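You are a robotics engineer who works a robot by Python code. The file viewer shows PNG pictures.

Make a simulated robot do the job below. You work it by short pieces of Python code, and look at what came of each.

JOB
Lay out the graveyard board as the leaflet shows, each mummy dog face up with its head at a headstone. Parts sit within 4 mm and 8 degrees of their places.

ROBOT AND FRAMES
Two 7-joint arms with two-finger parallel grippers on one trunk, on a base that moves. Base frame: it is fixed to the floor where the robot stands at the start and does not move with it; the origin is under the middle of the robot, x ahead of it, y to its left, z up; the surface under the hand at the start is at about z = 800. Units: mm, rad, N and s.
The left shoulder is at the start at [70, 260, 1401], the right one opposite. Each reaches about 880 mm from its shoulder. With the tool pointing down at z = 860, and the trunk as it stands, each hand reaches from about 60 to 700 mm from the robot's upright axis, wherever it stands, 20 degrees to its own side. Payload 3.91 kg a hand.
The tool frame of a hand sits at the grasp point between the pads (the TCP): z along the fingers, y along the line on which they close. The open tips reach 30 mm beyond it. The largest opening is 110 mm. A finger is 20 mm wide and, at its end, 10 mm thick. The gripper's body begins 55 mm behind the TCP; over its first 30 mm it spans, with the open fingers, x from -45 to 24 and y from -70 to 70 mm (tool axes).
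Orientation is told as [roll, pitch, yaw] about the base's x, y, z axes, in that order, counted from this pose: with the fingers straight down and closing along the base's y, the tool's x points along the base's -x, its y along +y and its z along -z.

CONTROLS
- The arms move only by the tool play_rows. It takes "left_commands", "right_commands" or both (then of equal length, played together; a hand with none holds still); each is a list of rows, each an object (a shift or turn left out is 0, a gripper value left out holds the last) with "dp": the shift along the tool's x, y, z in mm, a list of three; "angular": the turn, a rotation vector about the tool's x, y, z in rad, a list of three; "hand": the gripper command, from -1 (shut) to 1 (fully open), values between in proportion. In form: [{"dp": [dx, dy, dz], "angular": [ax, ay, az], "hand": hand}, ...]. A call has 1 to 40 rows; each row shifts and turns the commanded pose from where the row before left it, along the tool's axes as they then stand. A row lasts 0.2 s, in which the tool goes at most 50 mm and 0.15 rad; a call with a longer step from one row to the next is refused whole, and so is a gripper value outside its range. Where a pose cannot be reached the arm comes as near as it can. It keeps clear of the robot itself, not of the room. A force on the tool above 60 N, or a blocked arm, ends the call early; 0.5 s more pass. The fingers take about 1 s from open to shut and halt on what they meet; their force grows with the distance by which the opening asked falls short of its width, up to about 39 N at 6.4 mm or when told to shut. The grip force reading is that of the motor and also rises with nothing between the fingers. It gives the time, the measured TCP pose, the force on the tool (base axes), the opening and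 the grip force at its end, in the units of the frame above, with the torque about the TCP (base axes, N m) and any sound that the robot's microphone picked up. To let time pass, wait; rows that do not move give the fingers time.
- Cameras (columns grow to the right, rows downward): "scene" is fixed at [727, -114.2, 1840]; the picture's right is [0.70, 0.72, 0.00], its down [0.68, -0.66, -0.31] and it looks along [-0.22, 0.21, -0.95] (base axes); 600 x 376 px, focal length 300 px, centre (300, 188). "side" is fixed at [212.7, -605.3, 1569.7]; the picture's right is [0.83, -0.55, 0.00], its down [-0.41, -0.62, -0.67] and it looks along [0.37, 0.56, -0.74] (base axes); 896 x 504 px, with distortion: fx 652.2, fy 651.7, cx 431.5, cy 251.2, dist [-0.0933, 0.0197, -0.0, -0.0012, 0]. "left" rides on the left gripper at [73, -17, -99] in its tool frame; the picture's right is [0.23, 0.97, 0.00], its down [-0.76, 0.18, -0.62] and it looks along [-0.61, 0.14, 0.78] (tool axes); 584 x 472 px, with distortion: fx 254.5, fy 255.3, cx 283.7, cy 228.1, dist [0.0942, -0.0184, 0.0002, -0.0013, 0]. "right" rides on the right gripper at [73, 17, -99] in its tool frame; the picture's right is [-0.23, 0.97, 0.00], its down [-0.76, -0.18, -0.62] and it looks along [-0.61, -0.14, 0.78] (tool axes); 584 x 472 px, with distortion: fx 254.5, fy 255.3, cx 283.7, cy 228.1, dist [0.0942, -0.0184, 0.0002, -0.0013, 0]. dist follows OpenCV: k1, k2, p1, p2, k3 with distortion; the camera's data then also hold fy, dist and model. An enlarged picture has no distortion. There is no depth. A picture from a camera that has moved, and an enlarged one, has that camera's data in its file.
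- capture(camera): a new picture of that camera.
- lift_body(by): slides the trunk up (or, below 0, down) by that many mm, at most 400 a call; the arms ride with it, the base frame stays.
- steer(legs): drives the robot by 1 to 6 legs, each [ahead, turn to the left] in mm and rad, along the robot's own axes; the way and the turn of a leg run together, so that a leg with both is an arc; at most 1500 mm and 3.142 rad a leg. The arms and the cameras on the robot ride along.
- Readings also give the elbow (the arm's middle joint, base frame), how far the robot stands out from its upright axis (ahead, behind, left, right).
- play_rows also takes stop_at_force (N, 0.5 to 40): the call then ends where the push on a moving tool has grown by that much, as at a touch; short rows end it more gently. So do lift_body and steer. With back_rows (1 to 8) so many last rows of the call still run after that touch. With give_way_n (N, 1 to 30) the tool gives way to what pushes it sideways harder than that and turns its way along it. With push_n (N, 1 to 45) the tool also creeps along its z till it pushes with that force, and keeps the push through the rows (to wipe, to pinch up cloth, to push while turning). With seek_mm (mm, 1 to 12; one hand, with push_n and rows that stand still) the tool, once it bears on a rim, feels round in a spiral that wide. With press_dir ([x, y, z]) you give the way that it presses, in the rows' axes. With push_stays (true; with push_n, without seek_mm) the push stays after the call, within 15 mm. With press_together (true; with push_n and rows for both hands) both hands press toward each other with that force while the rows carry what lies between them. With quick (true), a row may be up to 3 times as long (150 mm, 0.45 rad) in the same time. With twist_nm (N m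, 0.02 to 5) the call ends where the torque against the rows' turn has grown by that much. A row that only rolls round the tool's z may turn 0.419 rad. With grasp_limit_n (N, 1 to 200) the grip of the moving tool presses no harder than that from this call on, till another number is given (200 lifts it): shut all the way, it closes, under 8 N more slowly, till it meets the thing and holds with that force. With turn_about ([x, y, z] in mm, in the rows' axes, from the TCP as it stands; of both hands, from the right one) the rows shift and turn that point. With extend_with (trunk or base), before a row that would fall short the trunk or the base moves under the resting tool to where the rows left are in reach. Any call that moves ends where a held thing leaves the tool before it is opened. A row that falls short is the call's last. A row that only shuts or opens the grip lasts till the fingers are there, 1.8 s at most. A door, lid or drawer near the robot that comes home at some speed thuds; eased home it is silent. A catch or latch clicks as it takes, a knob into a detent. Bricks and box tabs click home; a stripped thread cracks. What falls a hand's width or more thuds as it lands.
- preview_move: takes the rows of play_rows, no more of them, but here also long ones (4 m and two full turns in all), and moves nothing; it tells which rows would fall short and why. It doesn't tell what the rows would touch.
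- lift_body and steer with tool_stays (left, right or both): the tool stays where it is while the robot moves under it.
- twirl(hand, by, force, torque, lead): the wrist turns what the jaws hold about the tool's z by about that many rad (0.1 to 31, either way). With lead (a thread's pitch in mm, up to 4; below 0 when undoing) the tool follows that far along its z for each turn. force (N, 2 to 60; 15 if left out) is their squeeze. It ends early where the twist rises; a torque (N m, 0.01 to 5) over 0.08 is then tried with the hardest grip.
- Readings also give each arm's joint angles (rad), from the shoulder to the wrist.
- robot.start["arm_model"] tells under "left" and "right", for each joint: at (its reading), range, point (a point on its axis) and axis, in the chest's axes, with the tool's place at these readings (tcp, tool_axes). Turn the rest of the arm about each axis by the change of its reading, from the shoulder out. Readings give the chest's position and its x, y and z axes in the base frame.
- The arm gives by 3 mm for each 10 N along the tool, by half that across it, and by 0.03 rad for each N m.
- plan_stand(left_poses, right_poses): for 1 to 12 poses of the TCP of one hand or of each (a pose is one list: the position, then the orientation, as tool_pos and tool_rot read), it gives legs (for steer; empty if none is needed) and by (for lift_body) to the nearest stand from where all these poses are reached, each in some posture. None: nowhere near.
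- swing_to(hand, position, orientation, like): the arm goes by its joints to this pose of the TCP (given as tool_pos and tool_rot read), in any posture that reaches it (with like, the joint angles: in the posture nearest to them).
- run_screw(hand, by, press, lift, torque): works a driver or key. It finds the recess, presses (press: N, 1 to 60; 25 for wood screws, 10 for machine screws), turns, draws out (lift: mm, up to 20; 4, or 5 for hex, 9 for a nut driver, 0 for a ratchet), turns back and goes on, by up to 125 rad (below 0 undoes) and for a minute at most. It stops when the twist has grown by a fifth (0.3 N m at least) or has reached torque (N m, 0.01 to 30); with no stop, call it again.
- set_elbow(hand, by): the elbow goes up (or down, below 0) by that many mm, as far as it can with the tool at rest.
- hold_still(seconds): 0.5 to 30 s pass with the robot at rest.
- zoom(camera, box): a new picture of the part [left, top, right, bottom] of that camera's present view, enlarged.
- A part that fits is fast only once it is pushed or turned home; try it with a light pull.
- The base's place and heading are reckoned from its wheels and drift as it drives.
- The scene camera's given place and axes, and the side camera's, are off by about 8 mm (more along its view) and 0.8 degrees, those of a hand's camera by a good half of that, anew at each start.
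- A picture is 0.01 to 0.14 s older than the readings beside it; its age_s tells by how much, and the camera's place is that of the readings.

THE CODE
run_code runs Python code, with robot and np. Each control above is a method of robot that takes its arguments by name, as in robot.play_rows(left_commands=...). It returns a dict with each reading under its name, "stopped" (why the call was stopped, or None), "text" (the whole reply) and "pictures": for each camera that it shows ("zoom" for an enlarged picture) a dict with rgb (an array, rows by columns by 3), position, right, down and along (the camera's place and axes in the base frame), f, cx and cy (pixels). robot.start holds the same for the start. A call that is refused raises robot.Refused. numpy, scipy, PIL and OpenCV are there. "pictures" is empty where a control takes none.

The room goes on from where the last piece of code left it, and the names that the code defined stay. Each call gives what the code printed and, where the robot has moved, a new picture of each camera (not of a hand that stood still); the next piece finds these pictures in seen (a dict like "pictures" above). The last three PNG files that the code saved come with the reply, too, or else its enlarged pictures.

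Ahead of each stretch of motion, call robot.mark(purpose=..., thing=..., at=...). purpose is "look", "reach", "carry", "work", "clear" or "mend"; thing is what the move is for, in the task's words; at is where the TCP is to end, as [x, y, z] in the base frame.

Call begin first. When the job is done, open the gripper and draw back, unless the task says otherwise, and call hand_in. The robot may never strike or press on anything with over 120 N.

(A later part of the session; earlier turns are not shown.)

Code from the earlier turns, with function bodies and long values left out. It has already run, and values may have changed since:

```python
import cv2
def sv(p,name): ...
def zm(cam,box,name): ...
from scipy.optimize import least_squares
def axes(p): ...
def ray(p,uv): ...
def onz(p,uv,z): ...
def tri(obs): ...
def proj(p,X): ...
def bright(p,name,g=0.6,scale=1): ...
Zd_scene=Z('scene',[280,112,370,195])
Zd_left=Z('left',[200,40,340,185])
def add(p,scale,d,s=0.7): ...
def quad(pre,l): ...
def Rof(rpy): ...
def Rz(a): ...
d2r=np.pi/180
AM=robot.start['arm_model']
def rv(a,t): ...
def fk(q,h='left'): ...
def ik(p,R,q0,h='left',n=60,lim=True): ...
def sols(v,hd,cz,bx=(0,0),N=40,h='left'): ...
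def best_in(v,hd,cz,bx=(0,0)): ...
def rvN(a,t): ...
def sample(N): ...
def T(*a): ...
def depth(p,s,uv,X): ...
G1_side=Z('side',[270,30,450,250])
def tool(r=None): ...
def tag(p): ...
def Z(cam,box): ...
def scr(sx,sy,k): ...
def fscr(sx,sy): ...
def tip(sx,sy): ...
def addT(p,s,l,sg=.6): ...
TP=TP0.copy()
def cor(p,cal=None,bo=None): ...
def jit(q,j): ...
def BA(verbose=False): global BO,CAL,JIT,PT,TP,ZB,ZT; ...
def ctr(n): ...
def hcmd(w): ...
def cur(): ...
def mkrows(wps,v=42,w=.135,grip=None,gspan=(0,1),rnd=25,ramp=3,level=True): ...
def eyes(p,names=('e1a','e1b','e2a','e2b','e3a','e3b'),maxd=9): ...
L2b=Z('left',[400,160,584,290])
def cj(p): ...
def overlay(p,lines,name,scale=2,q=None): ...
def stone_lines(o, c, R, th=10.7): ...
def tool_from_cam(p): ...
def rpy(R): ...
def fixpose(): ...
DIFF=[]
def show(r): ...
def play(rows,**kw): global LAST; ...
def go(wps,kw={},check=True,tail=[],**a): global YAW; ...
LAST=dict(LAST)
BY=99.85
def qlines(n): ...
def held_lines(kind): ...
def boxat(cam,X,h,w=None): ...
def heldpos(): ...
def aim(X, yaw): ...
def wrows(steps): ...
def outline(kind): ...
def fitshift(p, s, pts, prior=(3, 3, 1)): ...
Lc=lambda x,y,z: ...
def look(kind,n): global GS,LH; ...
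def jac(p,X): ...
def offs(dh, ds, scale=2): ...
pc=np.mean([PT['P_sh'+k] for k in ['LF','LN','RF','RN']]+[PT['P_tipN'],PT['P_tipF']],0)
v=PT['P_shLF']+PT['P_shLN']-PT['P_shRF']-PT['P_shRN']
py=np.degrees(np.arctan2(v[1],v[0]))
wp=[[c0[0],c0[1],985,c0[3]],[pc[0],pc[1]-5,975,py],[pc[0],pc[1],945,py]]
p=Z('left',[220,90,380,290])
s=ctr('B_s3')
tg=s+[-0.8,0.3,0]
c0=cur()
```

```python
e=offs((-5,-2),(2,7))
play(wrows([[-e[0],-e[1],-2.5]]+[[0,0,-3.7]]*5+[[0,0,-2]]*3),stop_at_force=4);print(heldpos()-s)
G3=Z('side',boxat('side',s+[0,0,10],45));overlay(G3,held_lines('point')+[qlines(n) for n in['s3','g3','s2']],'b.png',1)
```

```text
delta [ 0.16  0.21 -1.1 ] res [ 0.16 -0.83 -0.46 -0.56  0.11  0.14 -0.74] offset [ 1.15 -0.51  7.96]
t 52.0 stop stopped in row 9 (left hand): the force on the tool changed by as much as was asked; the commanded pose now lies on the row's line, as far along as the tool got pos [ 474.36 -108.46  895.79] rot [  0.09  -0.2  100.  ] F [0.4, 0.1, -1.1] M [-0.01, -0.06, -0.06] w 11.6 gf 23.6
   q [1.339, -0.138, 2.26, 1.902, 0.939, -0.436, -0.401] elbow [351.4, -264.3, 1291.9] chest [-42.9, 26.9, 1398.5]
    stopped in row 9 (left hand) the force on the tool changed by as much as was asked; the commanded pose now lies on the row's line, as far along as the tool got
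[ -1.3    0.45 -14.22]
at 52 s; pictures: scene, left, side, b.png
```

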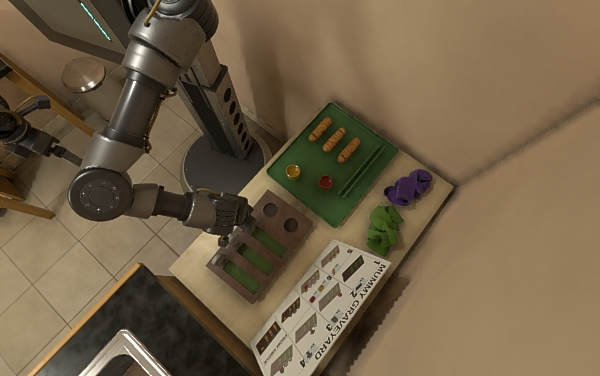

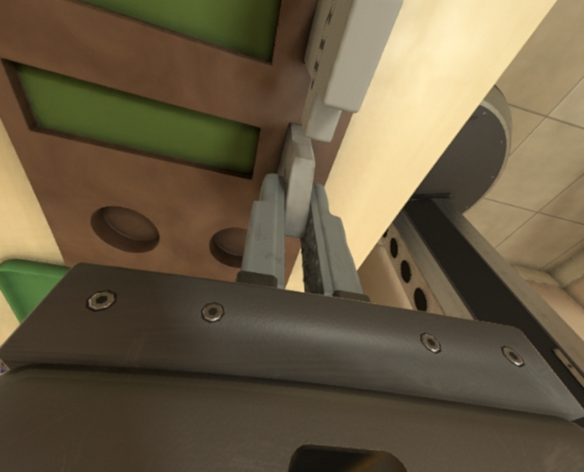

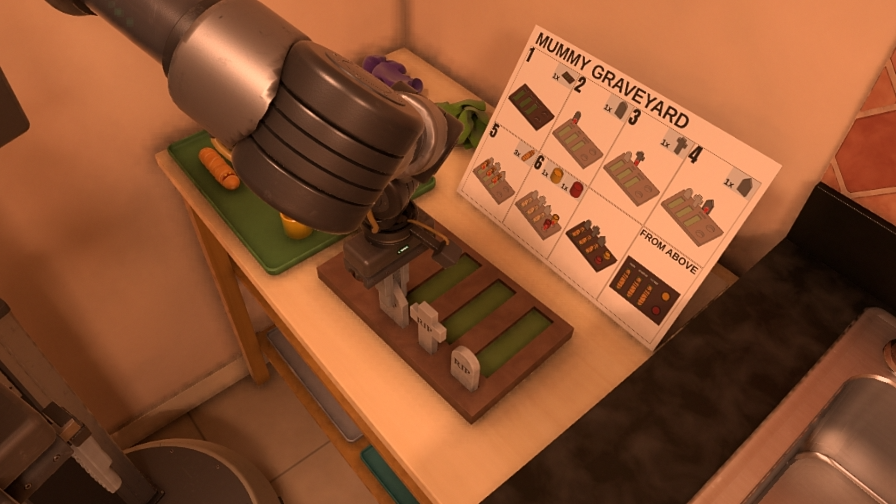

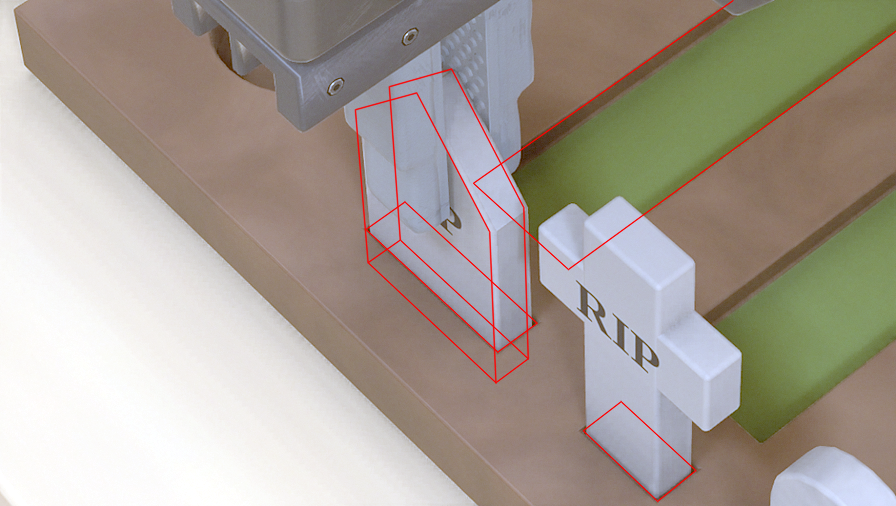

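```python
from scipy import ndimage as ni
def dogmask(p):
    a=np.asarray(p['rgb']).astype(float);a=ni.gaussian_filter(a,(.7,.7,0));return a
def caps_d(q,uv,A,B):
    out=[]
    n=np.c_[(uv[:,0]-q['cx'])/q['f'],(uv[:,1]-q['cy'])/q['f'],np.ones(len(uv))]@axes(q);n/=np.linalg.norm(n,axis=1)[:,None];o=q['position']
    a=(A-o)-n*((A-o)@n.T)[:,None];b=(B-A)-n*((B-A)@n.T)[:,None];t=np.clip(-(a*b).sum(1)/(b*b).sum(1),0,1);return np.linalg.norm(a+b*t[:,None],axis=1)
def contour(p,c):
    a=dogmask(p);u=proj(cj(p),c)[0].round().astype(int);r=a[...,0];ref=np.median(r[u[1]-8:u[1]+8,u[0]-8:u[0]+8])
    rg=a[...,0]/(a[...,1]+1);rr=np.median(rg[u[1]-8:u[1]+8,u[0]-8:u[0]+8])
    m=ni.binary_fill_holes((rg>rr*.76)&(r>ref*.3));l,n=ni.label(m);m=(l==l[u[1],u[0]]).astype(np.uint8)
    return max(cv2.findContours(m,cv2.RETR_EXTERNAL,cv2.CHAIN_APPROX_NONE)[0],key=len)[:,0,:]+.5
DOG={}
for i,sg in [(1,1),(2,-1),(3,1)]:
    e_=(PT[f'e{i}a']+PT[f'e{i}b'])/2;c=e_+sg*36*np.array([-.115,.993,0])-[0,0,10]
    pics=[Zd_scene,Zd_left,G1_side]+([L2b] if i>1 else []);C=[(cj(p),contour(p,c)) for p in pics]
    def f(x):
        d=np.array([np.cos(x[3]),np.sin(x[3]),0]);return np.concatenate([caps_d(q,uv,x[:3]-d*x[4],x[:3]+d*x[4])-x[5] for q,uv in C])
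    r=least_squares(f,[*c,96.6*d2r,45,14],loss='soft_l1');DOG[i]=r.x;print(i,r.x[:3],r.x[3]/d2r,r.x[4:],np.std(r.fun),'eyes rel',Rz(-r.x[3])@(e_-r.x[:3]))
lf=Z('side',[605,250,685,330]);bright(lf,'a.png',scale=2)
```

```text
1 [379.1  333.09 820.15] 96.54153628092783 [44.4 15.5] 0.7811474786036487 eyes rel [-35.71  -1.2   10.57]
2 [446.38 339.8  821.41] 96.55063870585008 [44.94 14.72] 1.1224363962632604 eyes rel [36.14  1.34  9.11]
3 [513.96 348.53 820.81] 96.54582607773206 [44.64 15.02] 0.8487328353984239 eyes rel [-35.52  -1.38   9.97]
at 52 s; pictures: a.png
```

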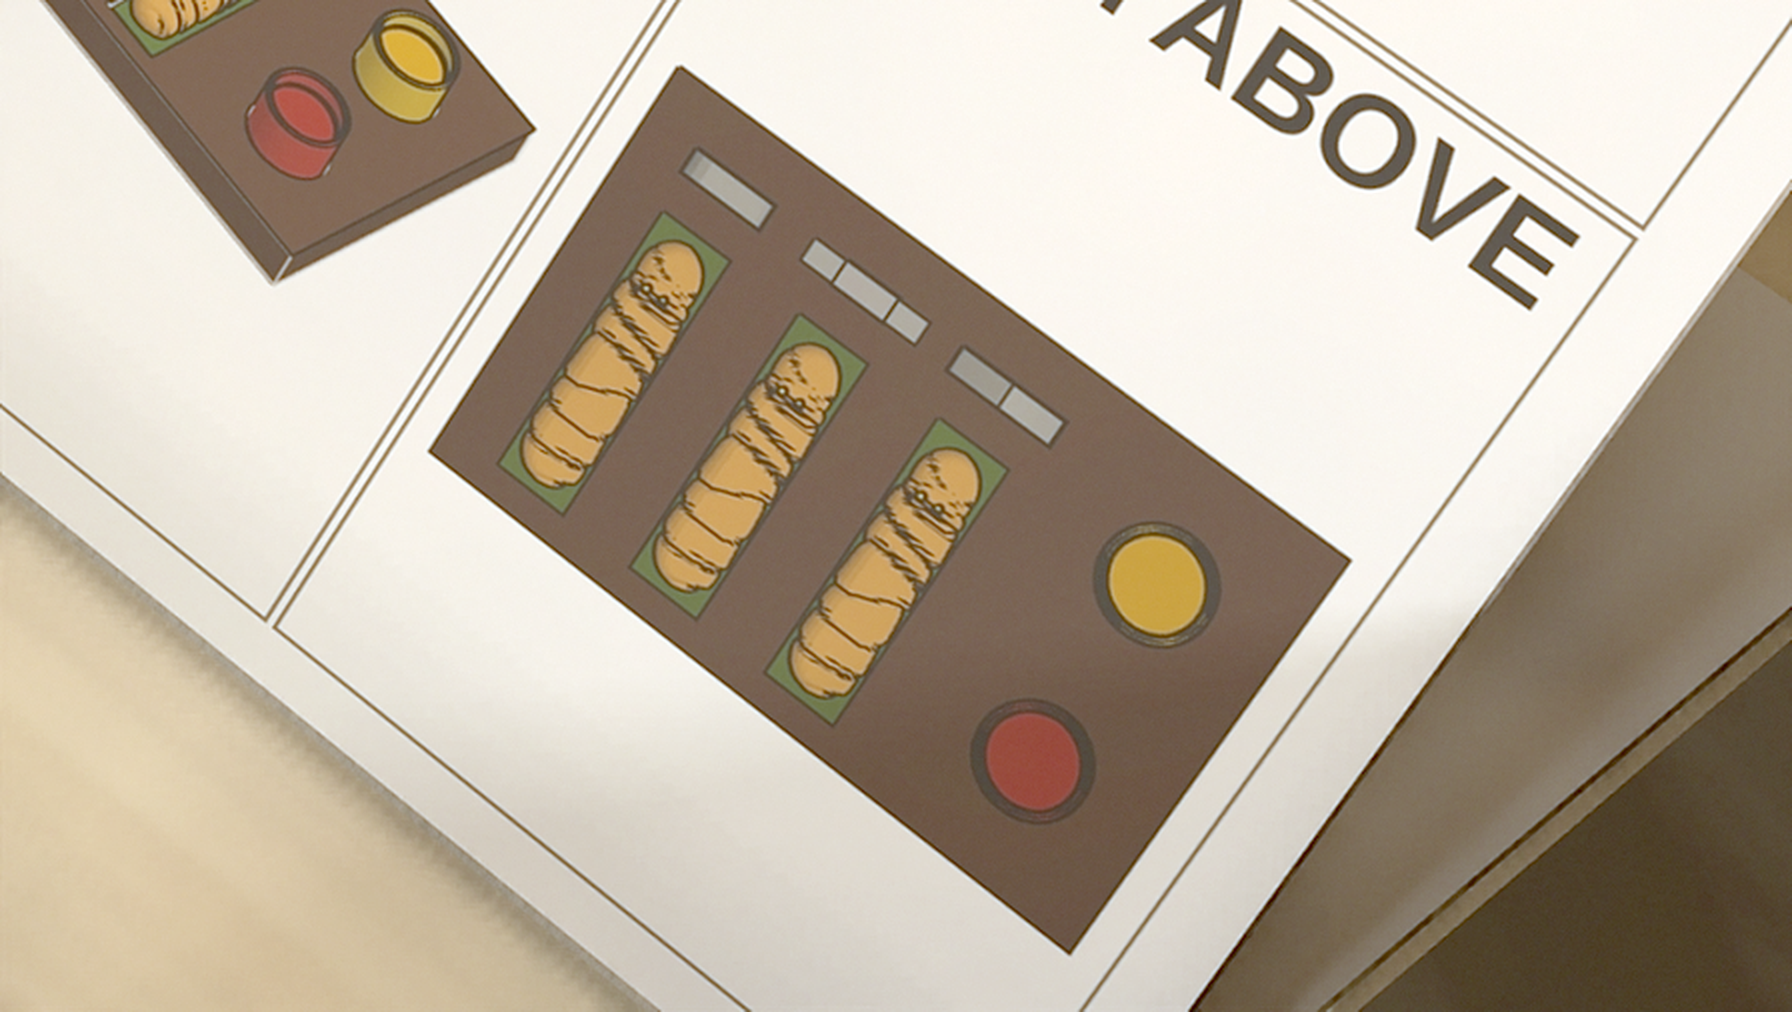

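```python
HD=np.degrees(LAST['robot x, y, heading'][2]);BX=LAST['chest position'][:2]
def family(v,cz=1399):
    c=np.array([BX[0],BX[1],cz]);p=Rz(-HD*d2r)@(np.array(v[:3])-c);R=Rof([0,0,(v[3]-HD)*d2r]);rg=AM['left']['range'];out=[]
    q,ok=ik(p,R,[1.8,1.7,2.4,1.5,.4,0,-2],lim=False)
    for sg in(1,-1):
        qq=q.copy();prev=None
        for k in range(40):
            x,Rx,P,A=fk(qq);J=np.r_[np.cross(A,x-P).T,200*A.T];n=np.linalg.svd(J)[2][-1]
            n=n*sg*np.sign(n[4]) if prev is None else n*np.sign(n@prev);prev=n
            W=P@Rz(HD*d2r).T+c
            if k%3==0: out.append((qq.copy(),W[3],W[4]))
            qq,ok=ik(p,R,qq+.1*n,lim=False)
    out.sort(key=lambda a:a[0][4])
    for q,e,w in out:
        m=np.minimum(q-rg[:,0],rg[:,1]-q).min()
        if -.4<q[4]<1.5: print('  ',q,round(m,2),e.round(),'wall',round(446+.108*e[0]-e[1]),round(446+.108*w[0]-w[1]))
for v in [[379,333,843,96.5],[379,333,930,96.5],[514,348,843,96.5]]: print(v);family(v)
```

```text
[379, 333, 843, 96.5]
   [ 1.73  2.35  3.26  1.82 -0.25 -0.35 -2.62] -0.7 [ 357.  424. 1328.] wall 61 131
   [ 1.72  2.21  3.09  1.82 -0.07 -0.34 -2.52] -0.52 [ 400.  405. 1335.] wall 84 133
   [ 1.76  2.08  2.9   1.82  0.09 -0.34 -2.43] -0.33 [ 438.  382. 1334.] wall 111 134
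   [ 1.84  1.98  2.68  1.82  0.23 -0.35 -2.35] -0.11 [ 466.  359. 1329.] wall 138 135
   [ 1.97  1.9   2.45  1.82  0.33 -0.36 -2.29] 0.12 [ 486.  338. 1322.] wall 160 136
   [ 1.97  1.9   2.45  1.82  0.33 -0.36 -2.29] 0.12 [ 486.  338. 1322.] wall 160 136
   [ 2.12  1.86  2.22  1.81  0.41 -0.37 -2.25] 0.35 [ 499.  322. 1314.] wall 178 136
   [ 2.3   1.83  1.98  1.81  0.48 -0.38 -2.21] 0.58 [ 509.  308. 1307.] wall 193 136
   [ 2.47  1.81  1.75  1.81  0.54 -0.4  -2.18] 0.49 [ 516.  296. 1301.] wall 206 137
   [ 2.65  1.81  1.52  1.8   0.59 -0.41 -2.15] 0.31 [ 522.  284. 1294.] wall 218 137
   [ 2.83  1.82  1.29  1.8   0.64 -0.42 -2.12] 0.13 [ 527.  272. 1286.] wall 231 137
   [ 3.01  1.83  1.06  1.79  0.7  -0.44 -2.09] -0.04 [ 531.  259. 1277.] wall 244 137
   [ 3.18  1.87  0.82  1.79  0.77 -0.46 -2.05] -0.21 [ 535.  245. 1266.] wall 259 138
   [ 3.33  1.92  0.59  1.78  0.85 -0.49 -2.  ] -0.36 [ 538.  226. 1252.] wall 278 138
   [ 3.45  2.    0.36  1.77  0.95 -0.53 -1.94] -0.48 [ 538.  203. 1231.] wall 301 139
   [ 3.52  2.11  0.15  1.75  1.09 -0.59 -1.87] -0.55 [ 532.  176. 1205.] wall 327 141
   [ 3.54  2.24 -0.05  1.73  1.23 -0.67 -1.79] -0.58 [ 518.  150. 1173.] wall 352 143
   [ 3.53  2.37 -0.22  1.71  1.39 -0.76 -1.72] -0.56 [ 495.  128. 1141.] wall 372 146
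[379, 333, 930, 96.5]
   [ 1.39  2.32  3.49  2.06 -0.23 -0.36 -2.54] -0.92 [ 369.  426. 1415.] wall 60 131
   [ 1.32  2.17  3.37  2.06 -0.02 -0.35 -2.48] -0.8 [ 416.  402. 1421.] wall 89 133
   [ 1.27  2.02  3.23  2.06  0.19 -0.36 -2.43] -0.67 [ 459.  372. 1417.] wall 123 133
   [ 1.27  1.88  3.07  2.06  0.39 -0.37 -2.38] -0.5 [ 495.  340. 1404.] wall 159 134
   [ 1.35  1.76  2.86  2.06  0.54 -0.38 -2.34] -0.3 [ 518.  313. 1388.] wall 189 134
   [ 1.5   1.7   2.63  2.05  0.63 -0.39 -2.31] -0.07 [ 530.  297. 1377.] wall 206 134
   [ 1.69  1.67  2.41  2.05  0.68 -0.4  -2.3 ] 0.16 [ 535.  288. 1370.] wall 215 134
   [ 1.69  1.67  2.41  2.05  0.68 -0.4  -2.3 ] 0.16 [ 535.  288. 1370.] wall 215 134
   [ 1.88  1.65  2.18  2.05  0.72 -0.4  -2.29] 0.38 [ 539.  283. 1365.] wall 222 134
   [ 2.08  1.65  1.96  2.05  0.74 -0.4  -2.29] 0.46 [ 541.  278. 1361.] wall 226 134
   [ 2.28  1.64  1.74  2.05  0.76 -0.41 -2.28] 0.47 [ 543.  274. 1358.] wall 230 134
   [ 2.49  1.64  1.52  2.05  0.78 -0.41 -2.28] 0.47 [ 545.  271. 1355.] wall 234 134
   [ 2.69  1.64  1.3   2.05  0.8  -0.41 -2.27] 0.28 [ 546.  268. 1352.] wall 237 134
   [ 2.89  1.65  1.08  2.05  0.82 -0.42 -2.27] 0.07 [ 548.  264. 1348.] wall 241 134
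   [ 3.09  1.66  0.86  2.04  0.85 -0.42 -2.26] -0.13 [ 550.  259. 1344.] wall 246 134
   [ 3.29  1.68  0.63  2.04  0.89 -0.43 -2.25] -0.32 [ 552.  253. 1337.] wall 253 134
   [ 3.47  1.72  0.41  2.04  0.95 -0.44 -2.24] -0.5 [ 555.  242. 1326.] wall 264 133
   [ 3.6   1.79  0.18  2.03  1.06 -0.46 -2.21] -0.63 [ 559.  224. 1306.] wall 282 133
   [ 3.64  1.92 -0.01  2.02  1.23 -0.49 -2.17] -0.68 [ 558.  199. 1271.] wall 308 133
   [ 3.62  2.06 -0.16  2.    1.43 -0.55 -2.14] -0.65 [ 547.  174. 1230.] wall 331 132
[514, 348, 843, 96.5]
   [ 1.78  2.11  3.32  1.52 -0.35 -0.06 -2.46] -0.75 [ 439.  380. 1329.] wall 113 150
   [ 1.76  2.    3.15  1.53 -0.18 -0.03 -2.33] -0.59 [ 469.  358. 1340.] wall 138 152
   [ 1.78  1.89  2.96  1.53 -0.02 -0.02 -2.22] -0.39 [ 495.  335. 1343.] wall 165 152
   [ 1.87  1.81  2.73  1.53  0.11 -0.03 -2.13] -0.17 [ 513.  314. 1342.] wall 188 152
   [ 2.01  1.76  2.5   1.53  0.2  -0.04 -2.06] 0.06 [ 524.  298. 1339.] wall 205 152
   [ 2.01  1.76  2.5   1.53  0.2  -0.04 -2.06] 0.06 [ 524.  298. 1339.] wall 205 152
   [ 2.18  1.73  2.27  1.52  0.27 -0.04 -2.02] 0.3 [ 531.  287. 1335.] wall 217 152
   [ 2.36  1.71  2.04  1.52  0.31 -0.05 -1.99] 0.53 [ 537.  278. 1332.] wall 226 152
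   [ 2.55  1.7   1.81  1.52  0.35 -0.06 -1.96] 0.42 [ 540.  271. 1330.] wall 233 152
   [ 2.74  1.7   1.58  1.52  0.39 -0.07 -1.93] 0.22 [ 544.  264. 1327.] wall 240 152
   [ 2.93  1.7   1.35  1.51  0.43 -0.07 -1.91] 0.03 [ 547.  258. 1323.] wall 247 152
   [ 3.12  1.71  1.13  1.51  0.46 -0.08 -1.88] -0.15 [ 550.  250. 1320.] wall 255 152
   [ 3.3   1.73  0.89  1.5   0.51 -0.1  -1.85] -0.34 [ 553.  242. 1315.] wall 264 151
   [ 3.47  1.75  0.66  1.5   0.57 -0.11 -1.8 ] -0.51 [ 557.  231. 1308.] wall 275 151
   [ 3.62  1.8   0.43  1.49  0.65 -0.14 -1.75] -0.65 [ 560.  216. 1297.] wall 291 152
   [ 3.71  1.88  0.2   1.47  0.76 -0.19 -1.66] -0.75 [ 562.  195. 1280.] wall 312 152
   [ 3.75  1.99 -0.    1.45  0.9  -0.27 -1.56] -0.78 [ 561.  170. 1256.] wall 336 154
   [ 3.73  2.1  -0.18  1.42  1.04 -0.36 -1.45] -0.76 [ 552.  148. 1226.] wall 358 157
   [ 3.68  2.22 -0.35  1.39  1.18 -0.48 -1.33] -0.72 [ 538.  129. 1195.] wall 375 162
at 52 s; pictures: none, as the robot has not moved
```

```python
DY=96.55
def dog_lines(c,R):
    t=np.linspace(-np.pi/2,np.pi/2,9);e=np.c_[44.6+15.2*np.cos(t),15.2*np.sin(t),0*t];L=np.r_[e,-e,e[:1]]
    ey=[np.array([[35.7-1.5,y,10],[35.7+1.5,y,10],[35.7,y,10],[35.7,y-1.5,10],[35.7,y+1.5,10]]) for y in(-3.05,5.65)]
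    return [c+a@R.T for a in [L]+ey]
def dogR(i): return Rz((DY+(0 if i==2 else 180))*d2r)
dc=DOG[3][:3].copy();c0=cur();wp=[[c0[0],c0[1],975,c0[3]],[dc[0],dc[1]-10,965,DY],[dc[0],dc[1],890,DY]]
print(robot.preview_move(left_commands=mkrows(wp+[[dc[0],dc[1],843,DY]],rnd=40)[0])['text'])
```

```text
every row is in reach
at 52 s; pictures: scene, side
```

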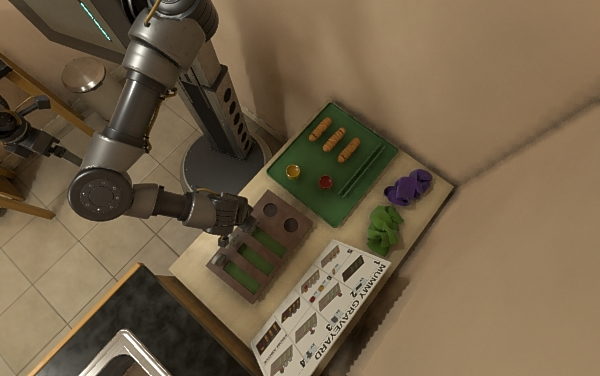

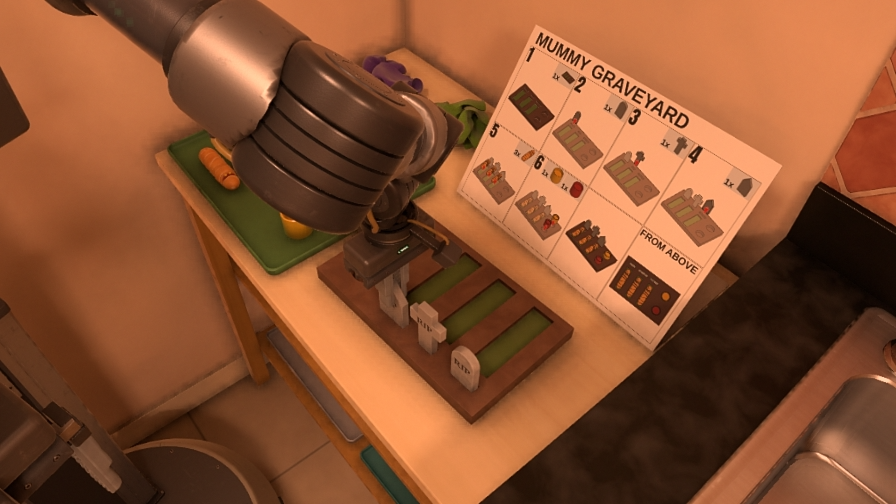

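```python
robot.mark(purpose='clear',thing='pointed headstone',at=[float(c0[0]),float(c0[1]),975])
play([{'hand':hcmd(50)}])
robot.mark(purpose='reach',thing='first mummy dog',at=[float(dc[0]),float(dc[1]),843])
go(wp,rnd=40)
p=Z('left',[200,30,400,230]);overlay(p,dog_lines(dc,dogR(3)),'a.png')
```

```text
t 52.7 stop None pos [ 472.84 -108.85  895.23] rot [  0.06  -0.17 100.08] F [-0.9, 0.0, -0.1] M [-0.03, -0.02, 0.01] w 49.5 gf 0.0
   q [1.337, -0.138, 2.26, 1.904, 0.939, -0.438, -0.403] elbow [351.4, -262.5, 1294.1] chest [-43.2, 27.0, 1398.5]
    left_mean force [0.17, 0.46, -0.42]
    right_mean force [0.03, 0.11, -0.06]
t 56.8 stop None pos [515.75 347.32 888.19] rot [ 0.06  0.1  96.28] F [-0.2, -0.4, 0.6] M [0.02, 0.02, 0.0] w 49.5 gf 0.0
   q [0.541, 0.866, 2.557, 1.482, 1.431, -0.578, -1.388] elbow [533.2, 118.4, 1191.1] chest [-42.8, 26.7, 1398.6]
at 57 s; pictures: scene, left, side, a.png
```

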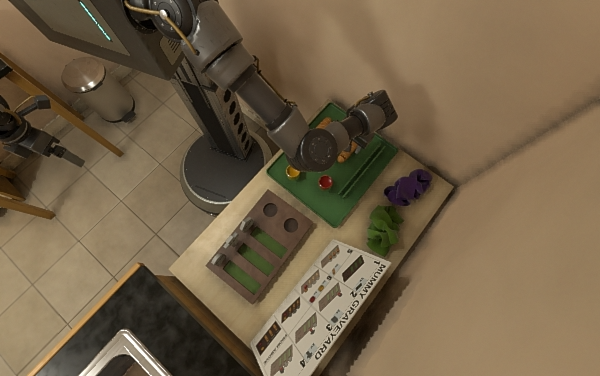

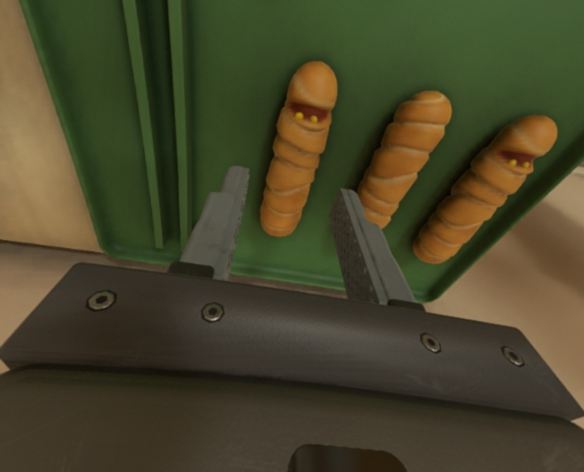

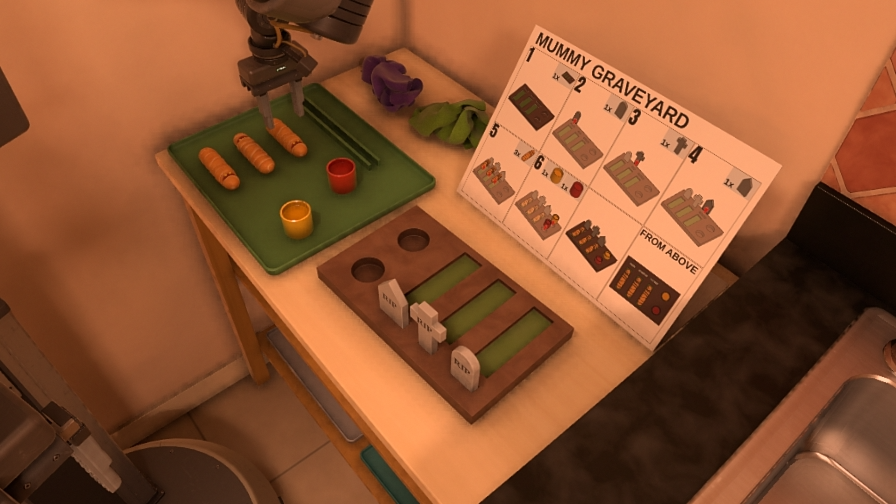

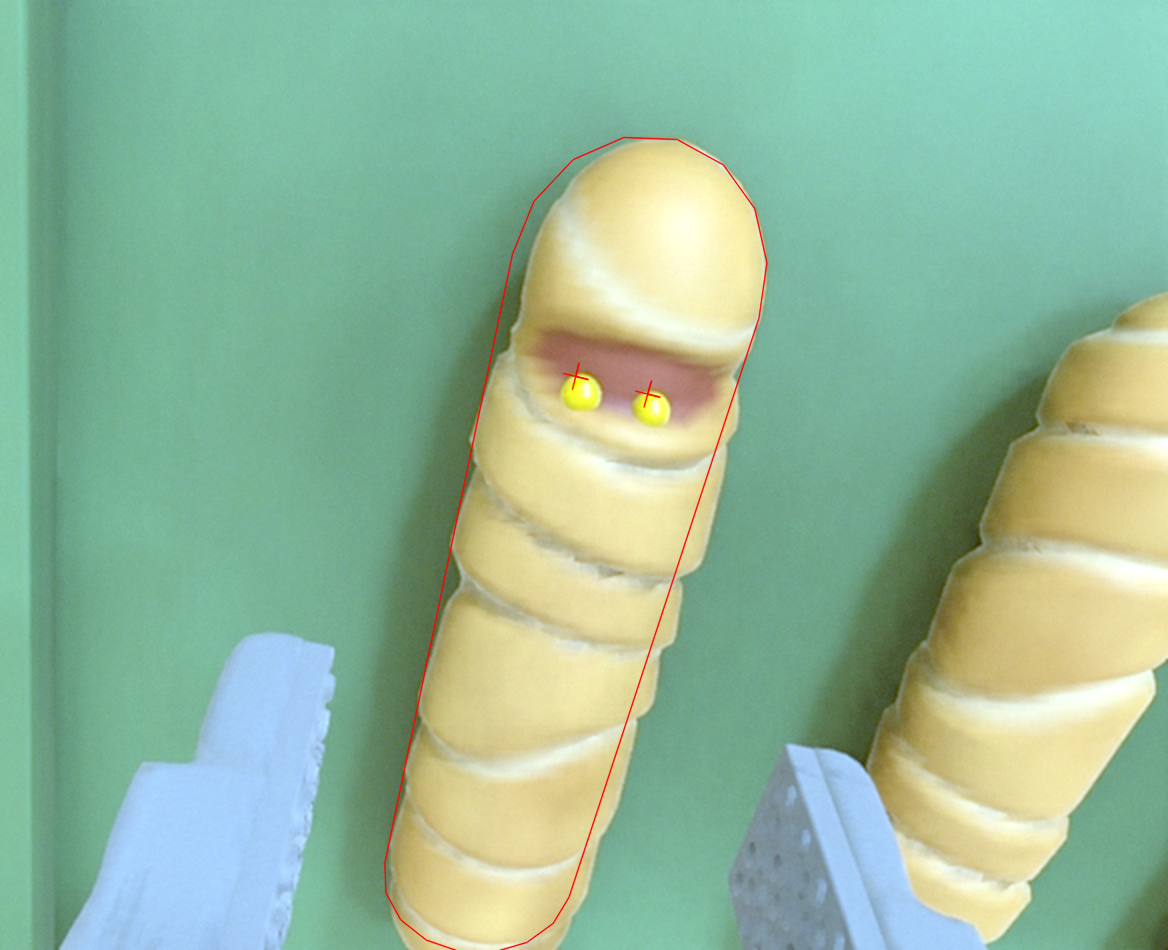

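```python
d=fitshift(p,2,[(PT['e3b'],(581,392)),(PT['e3a'],(651,408))])
go([[dc[0]+d[0],dc[1]+d[1],872,DY],[dc[0]+d[0],dc[1]+d[1],843+d[2],DY]],v=16,rnd=8)
print(DIFF[-1])
def tool_lines():
    t,R=tool();w=LAST['left_grip_width'];Ls=[]
    for fn in [scr(1,sy,k) for sy in(1,-1) for k in(0,1)]+[tip(sx,sy) for sx in(1,-1) for sy in(1,-1)]:
        c=np.array(fn(TP,w));Ls+= [t+np.array([c-e,c+e])@R.T for e in np.eye(3)[1:]*1.5]
    return Ls
g=Z('side',boxat('side',dc+[0,0,35],42));overlay(g,dog_lines(dc,dogR(3))+tool_lines(),'b.png',2)
```

```text
shift [-1.15  1.16  0.01] res 0.3906094947039378
t 58.1 stop None pos [512.41 349.89 843.07] rot [ 0.07  0.12 96.71] F [-0.3, -0.2, 0.1] M [-0.01, -0.04, 0.0] w 49.5 gf 0.0
   q [0.422, 0.759, 2.559, 1.326, 1.368, -0.698, -1.171] elbow [502.7, 116.7, 1150.2] chest [-43.0, 27.1, 1398.7]
[ 0.62 -1.02 -0.53]
at 58 s; pictures: scene, left, side, b.png
```

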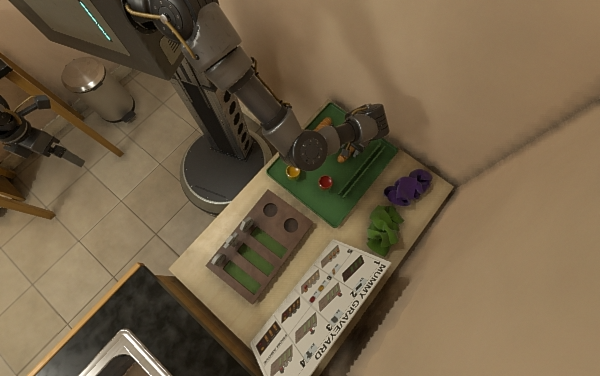

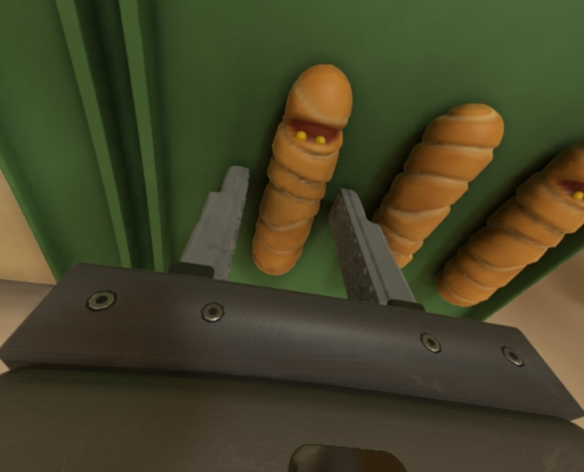

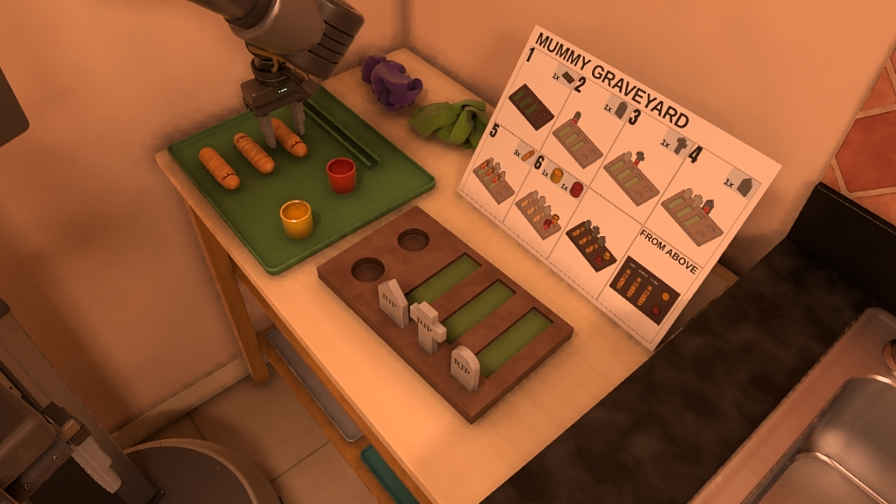

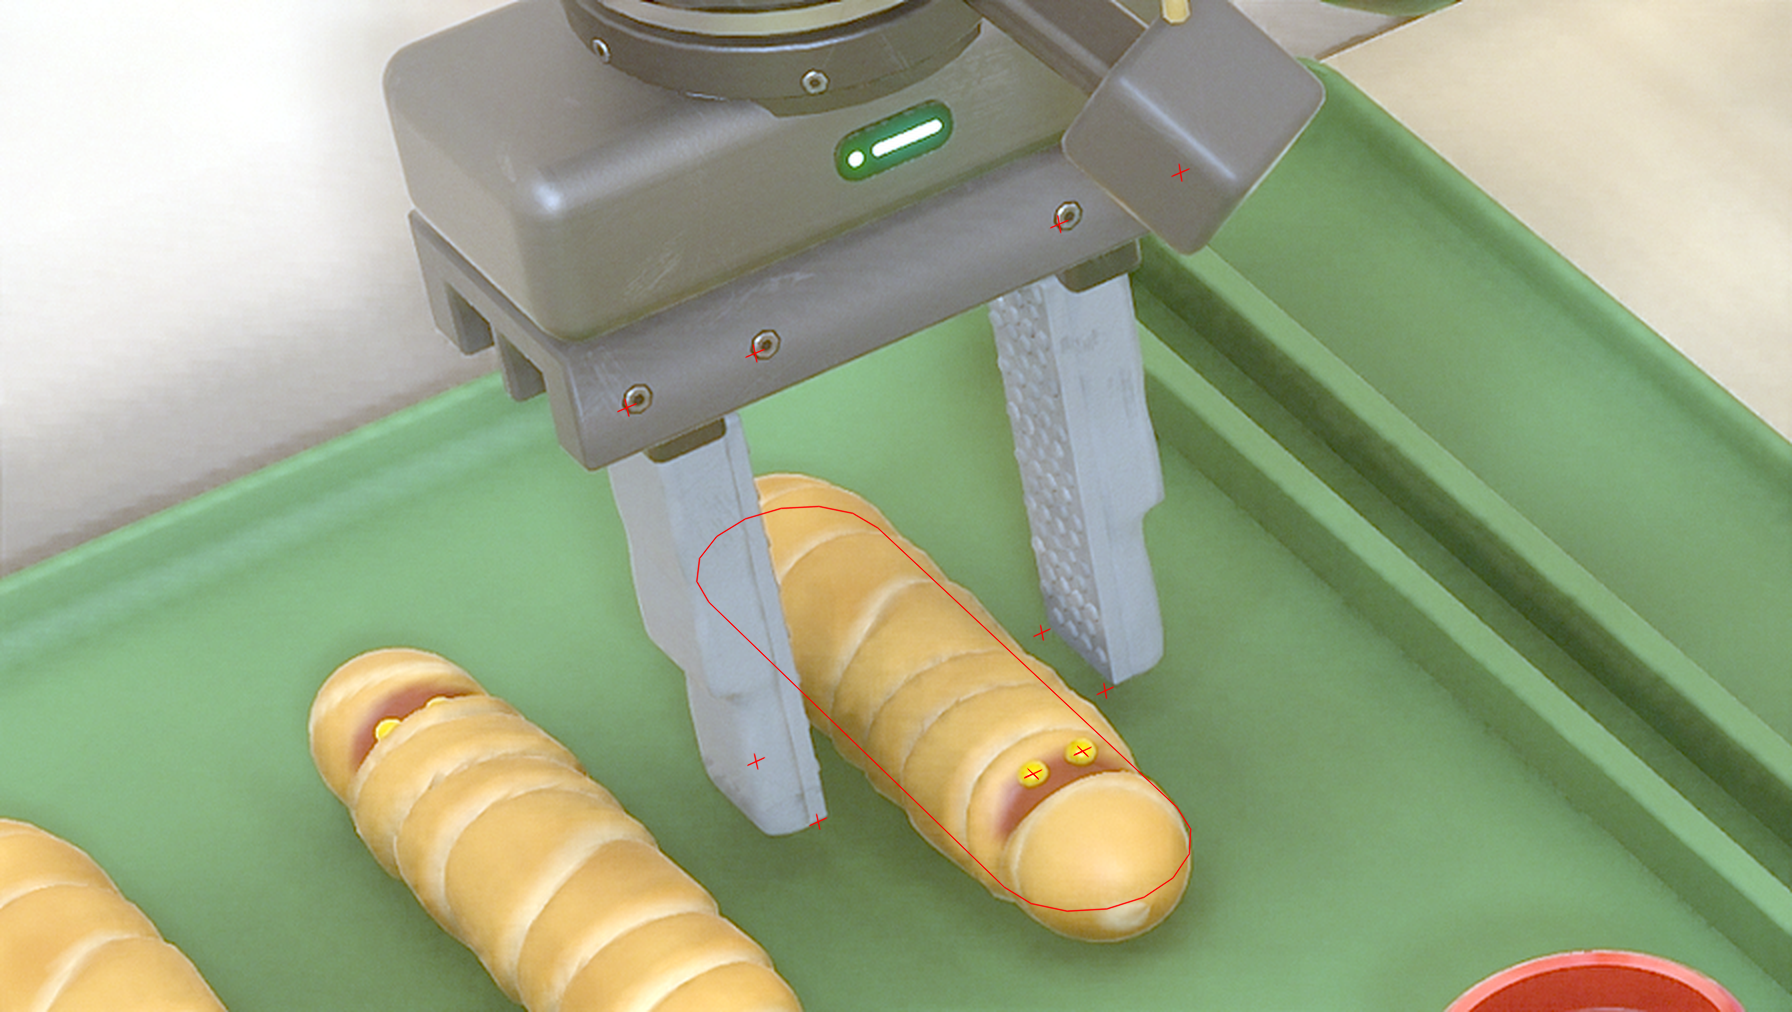

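```python
play([{'hand':-1}],grasp_limit_n=10)
HELD=(np.array([0,0,22.7]),np.diag([1.,-1,-1]))
def held_dog():
    t,R=tool();return dog_lines(t+R@HELD[0],R@HELD[1])
p=Z('left',[200,50,400,290]);overlay(p,held_dog(),'a.png')
```

```text
t 59.9 stop None pos [512.61 350.39 843.6 ] rot [ 0.12  0.11 96.72] F [0.0, -0.4, 0.6] M [0.0, 0.02, -0.01] w 32.2 gf 9.9
   q [0.421, 0.761, 2.557, 1.326, 1.372, -0.696, -1.171] elbow [506.4, 118.0, 1153.2] chest [-42.8, 27.2, 1398.6]
    left_mean force [0.04, -0.21, 0.0]
    right_mean force [-0.03, 0.12, -0.13]
at 60 s; pictures: scene, left, side, a.png
```

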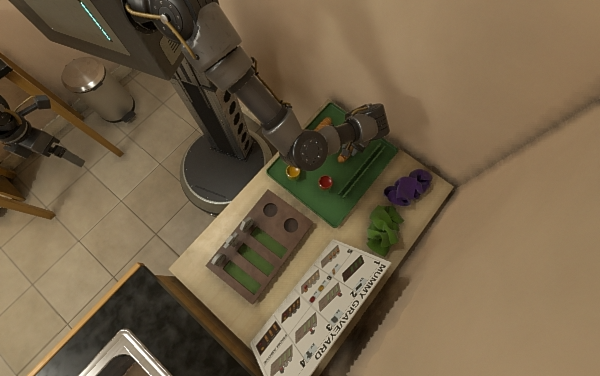

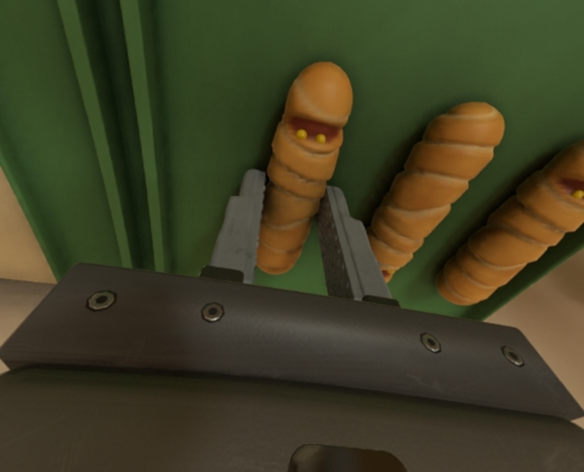

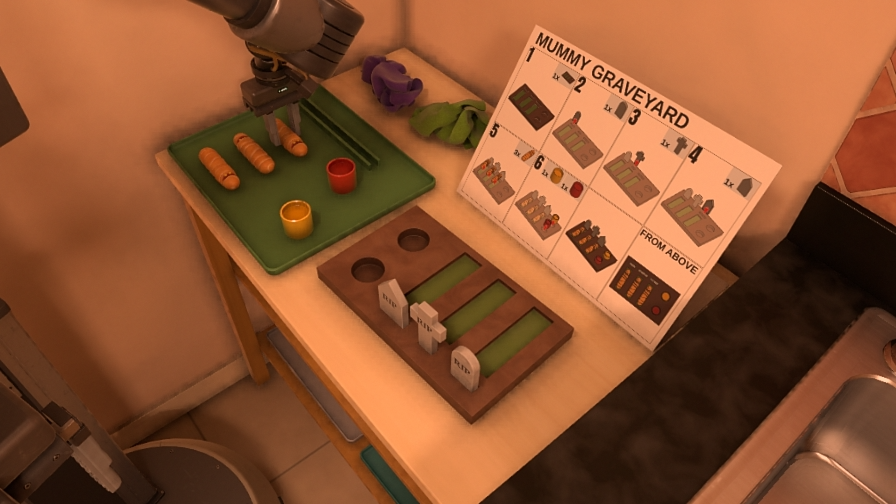

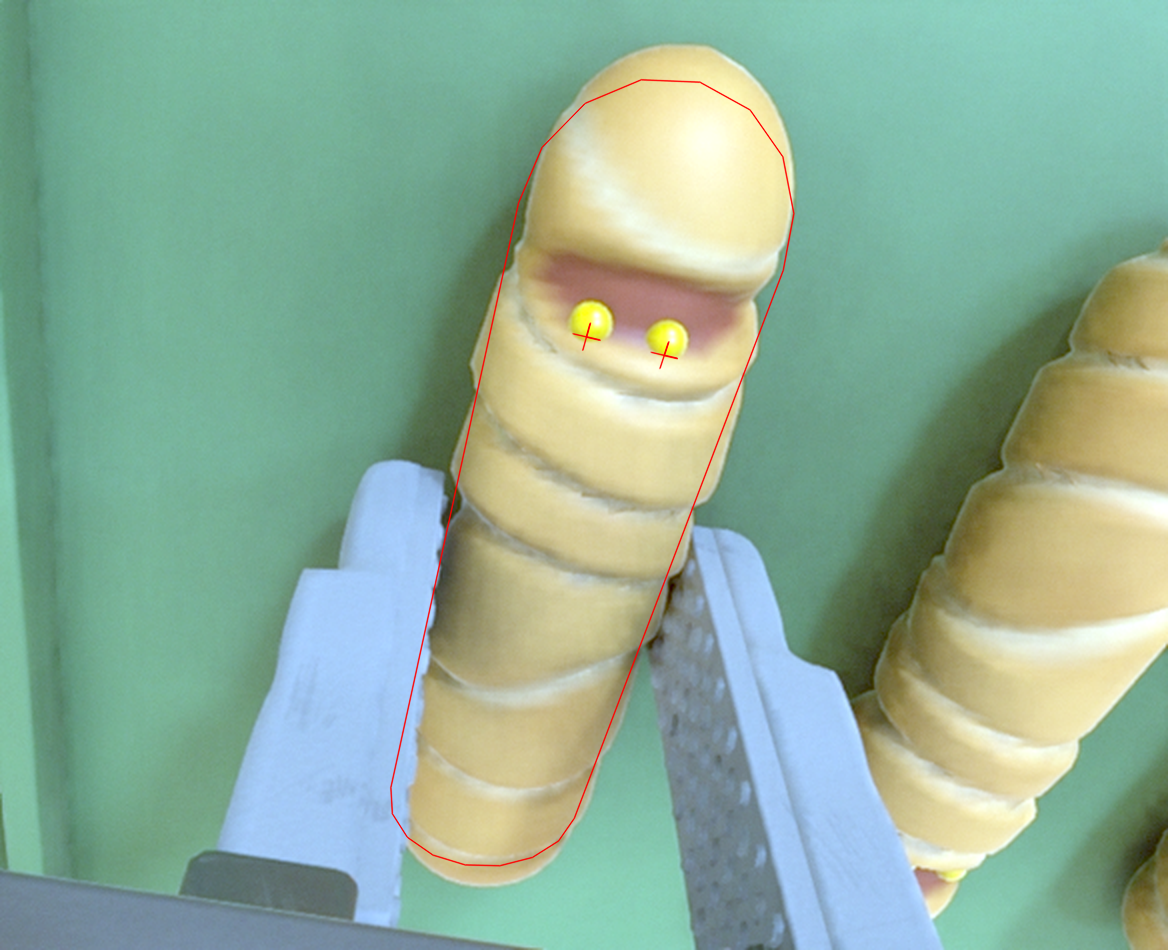

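```python
HELD=(np.array([1.6,0,22.7]),np.diag([1.,-1,-1]))
LAST['left_tool_pos']=np.array([513.6,350.1,843.5])
s=ctr('B_g1');tg=s+[-0.6,0.1,0];c0=cur();GY=BY-90
robot.mark(purpose='carry',thing='first mummy dog',at=[float(s[0]),float(s[1]),856])
go([[c0[0],c0[1],945,c0[3]],aim(tg+[0,0,95],GY),aim(tg+[0,0,17],GY)],rnd=45,v=38)
def lookd(n):
    global LH,GS
    LH=Z('left',[200,30,400,290]);overlay(LH,held_dog()+[qlines(n)],'a.png',2)
    GS=Z('side',boxat('side',s+[0,0,10],42));overlay(GS,held_dog()+[qlines(n)]+tool_lines(),'b.png',2);print(heldpos()-s,DIFF[-1])
lookd('g1')
```

```text
t 64.9 stop None pos [ 589.13 -231.23  870.58] rot [ 0.15 -0.18 10.11] F [-0.6, -0.5, -0.8] M [-0.06, 0.0, 0.0] w 32.2 gf 9.6
   q [1.286, 0.01, 2.157, 1.171, 0.929, -0.051, -1.517] elbow [401.0, -234.9, 1275.6] chest [-43.0, 27.0, 1398.6]
[-0.36 -0.3  19.87] [-0.47  1.15  2.39]
at 65 s; pictures: scene, left, side, a.png, b.png
```

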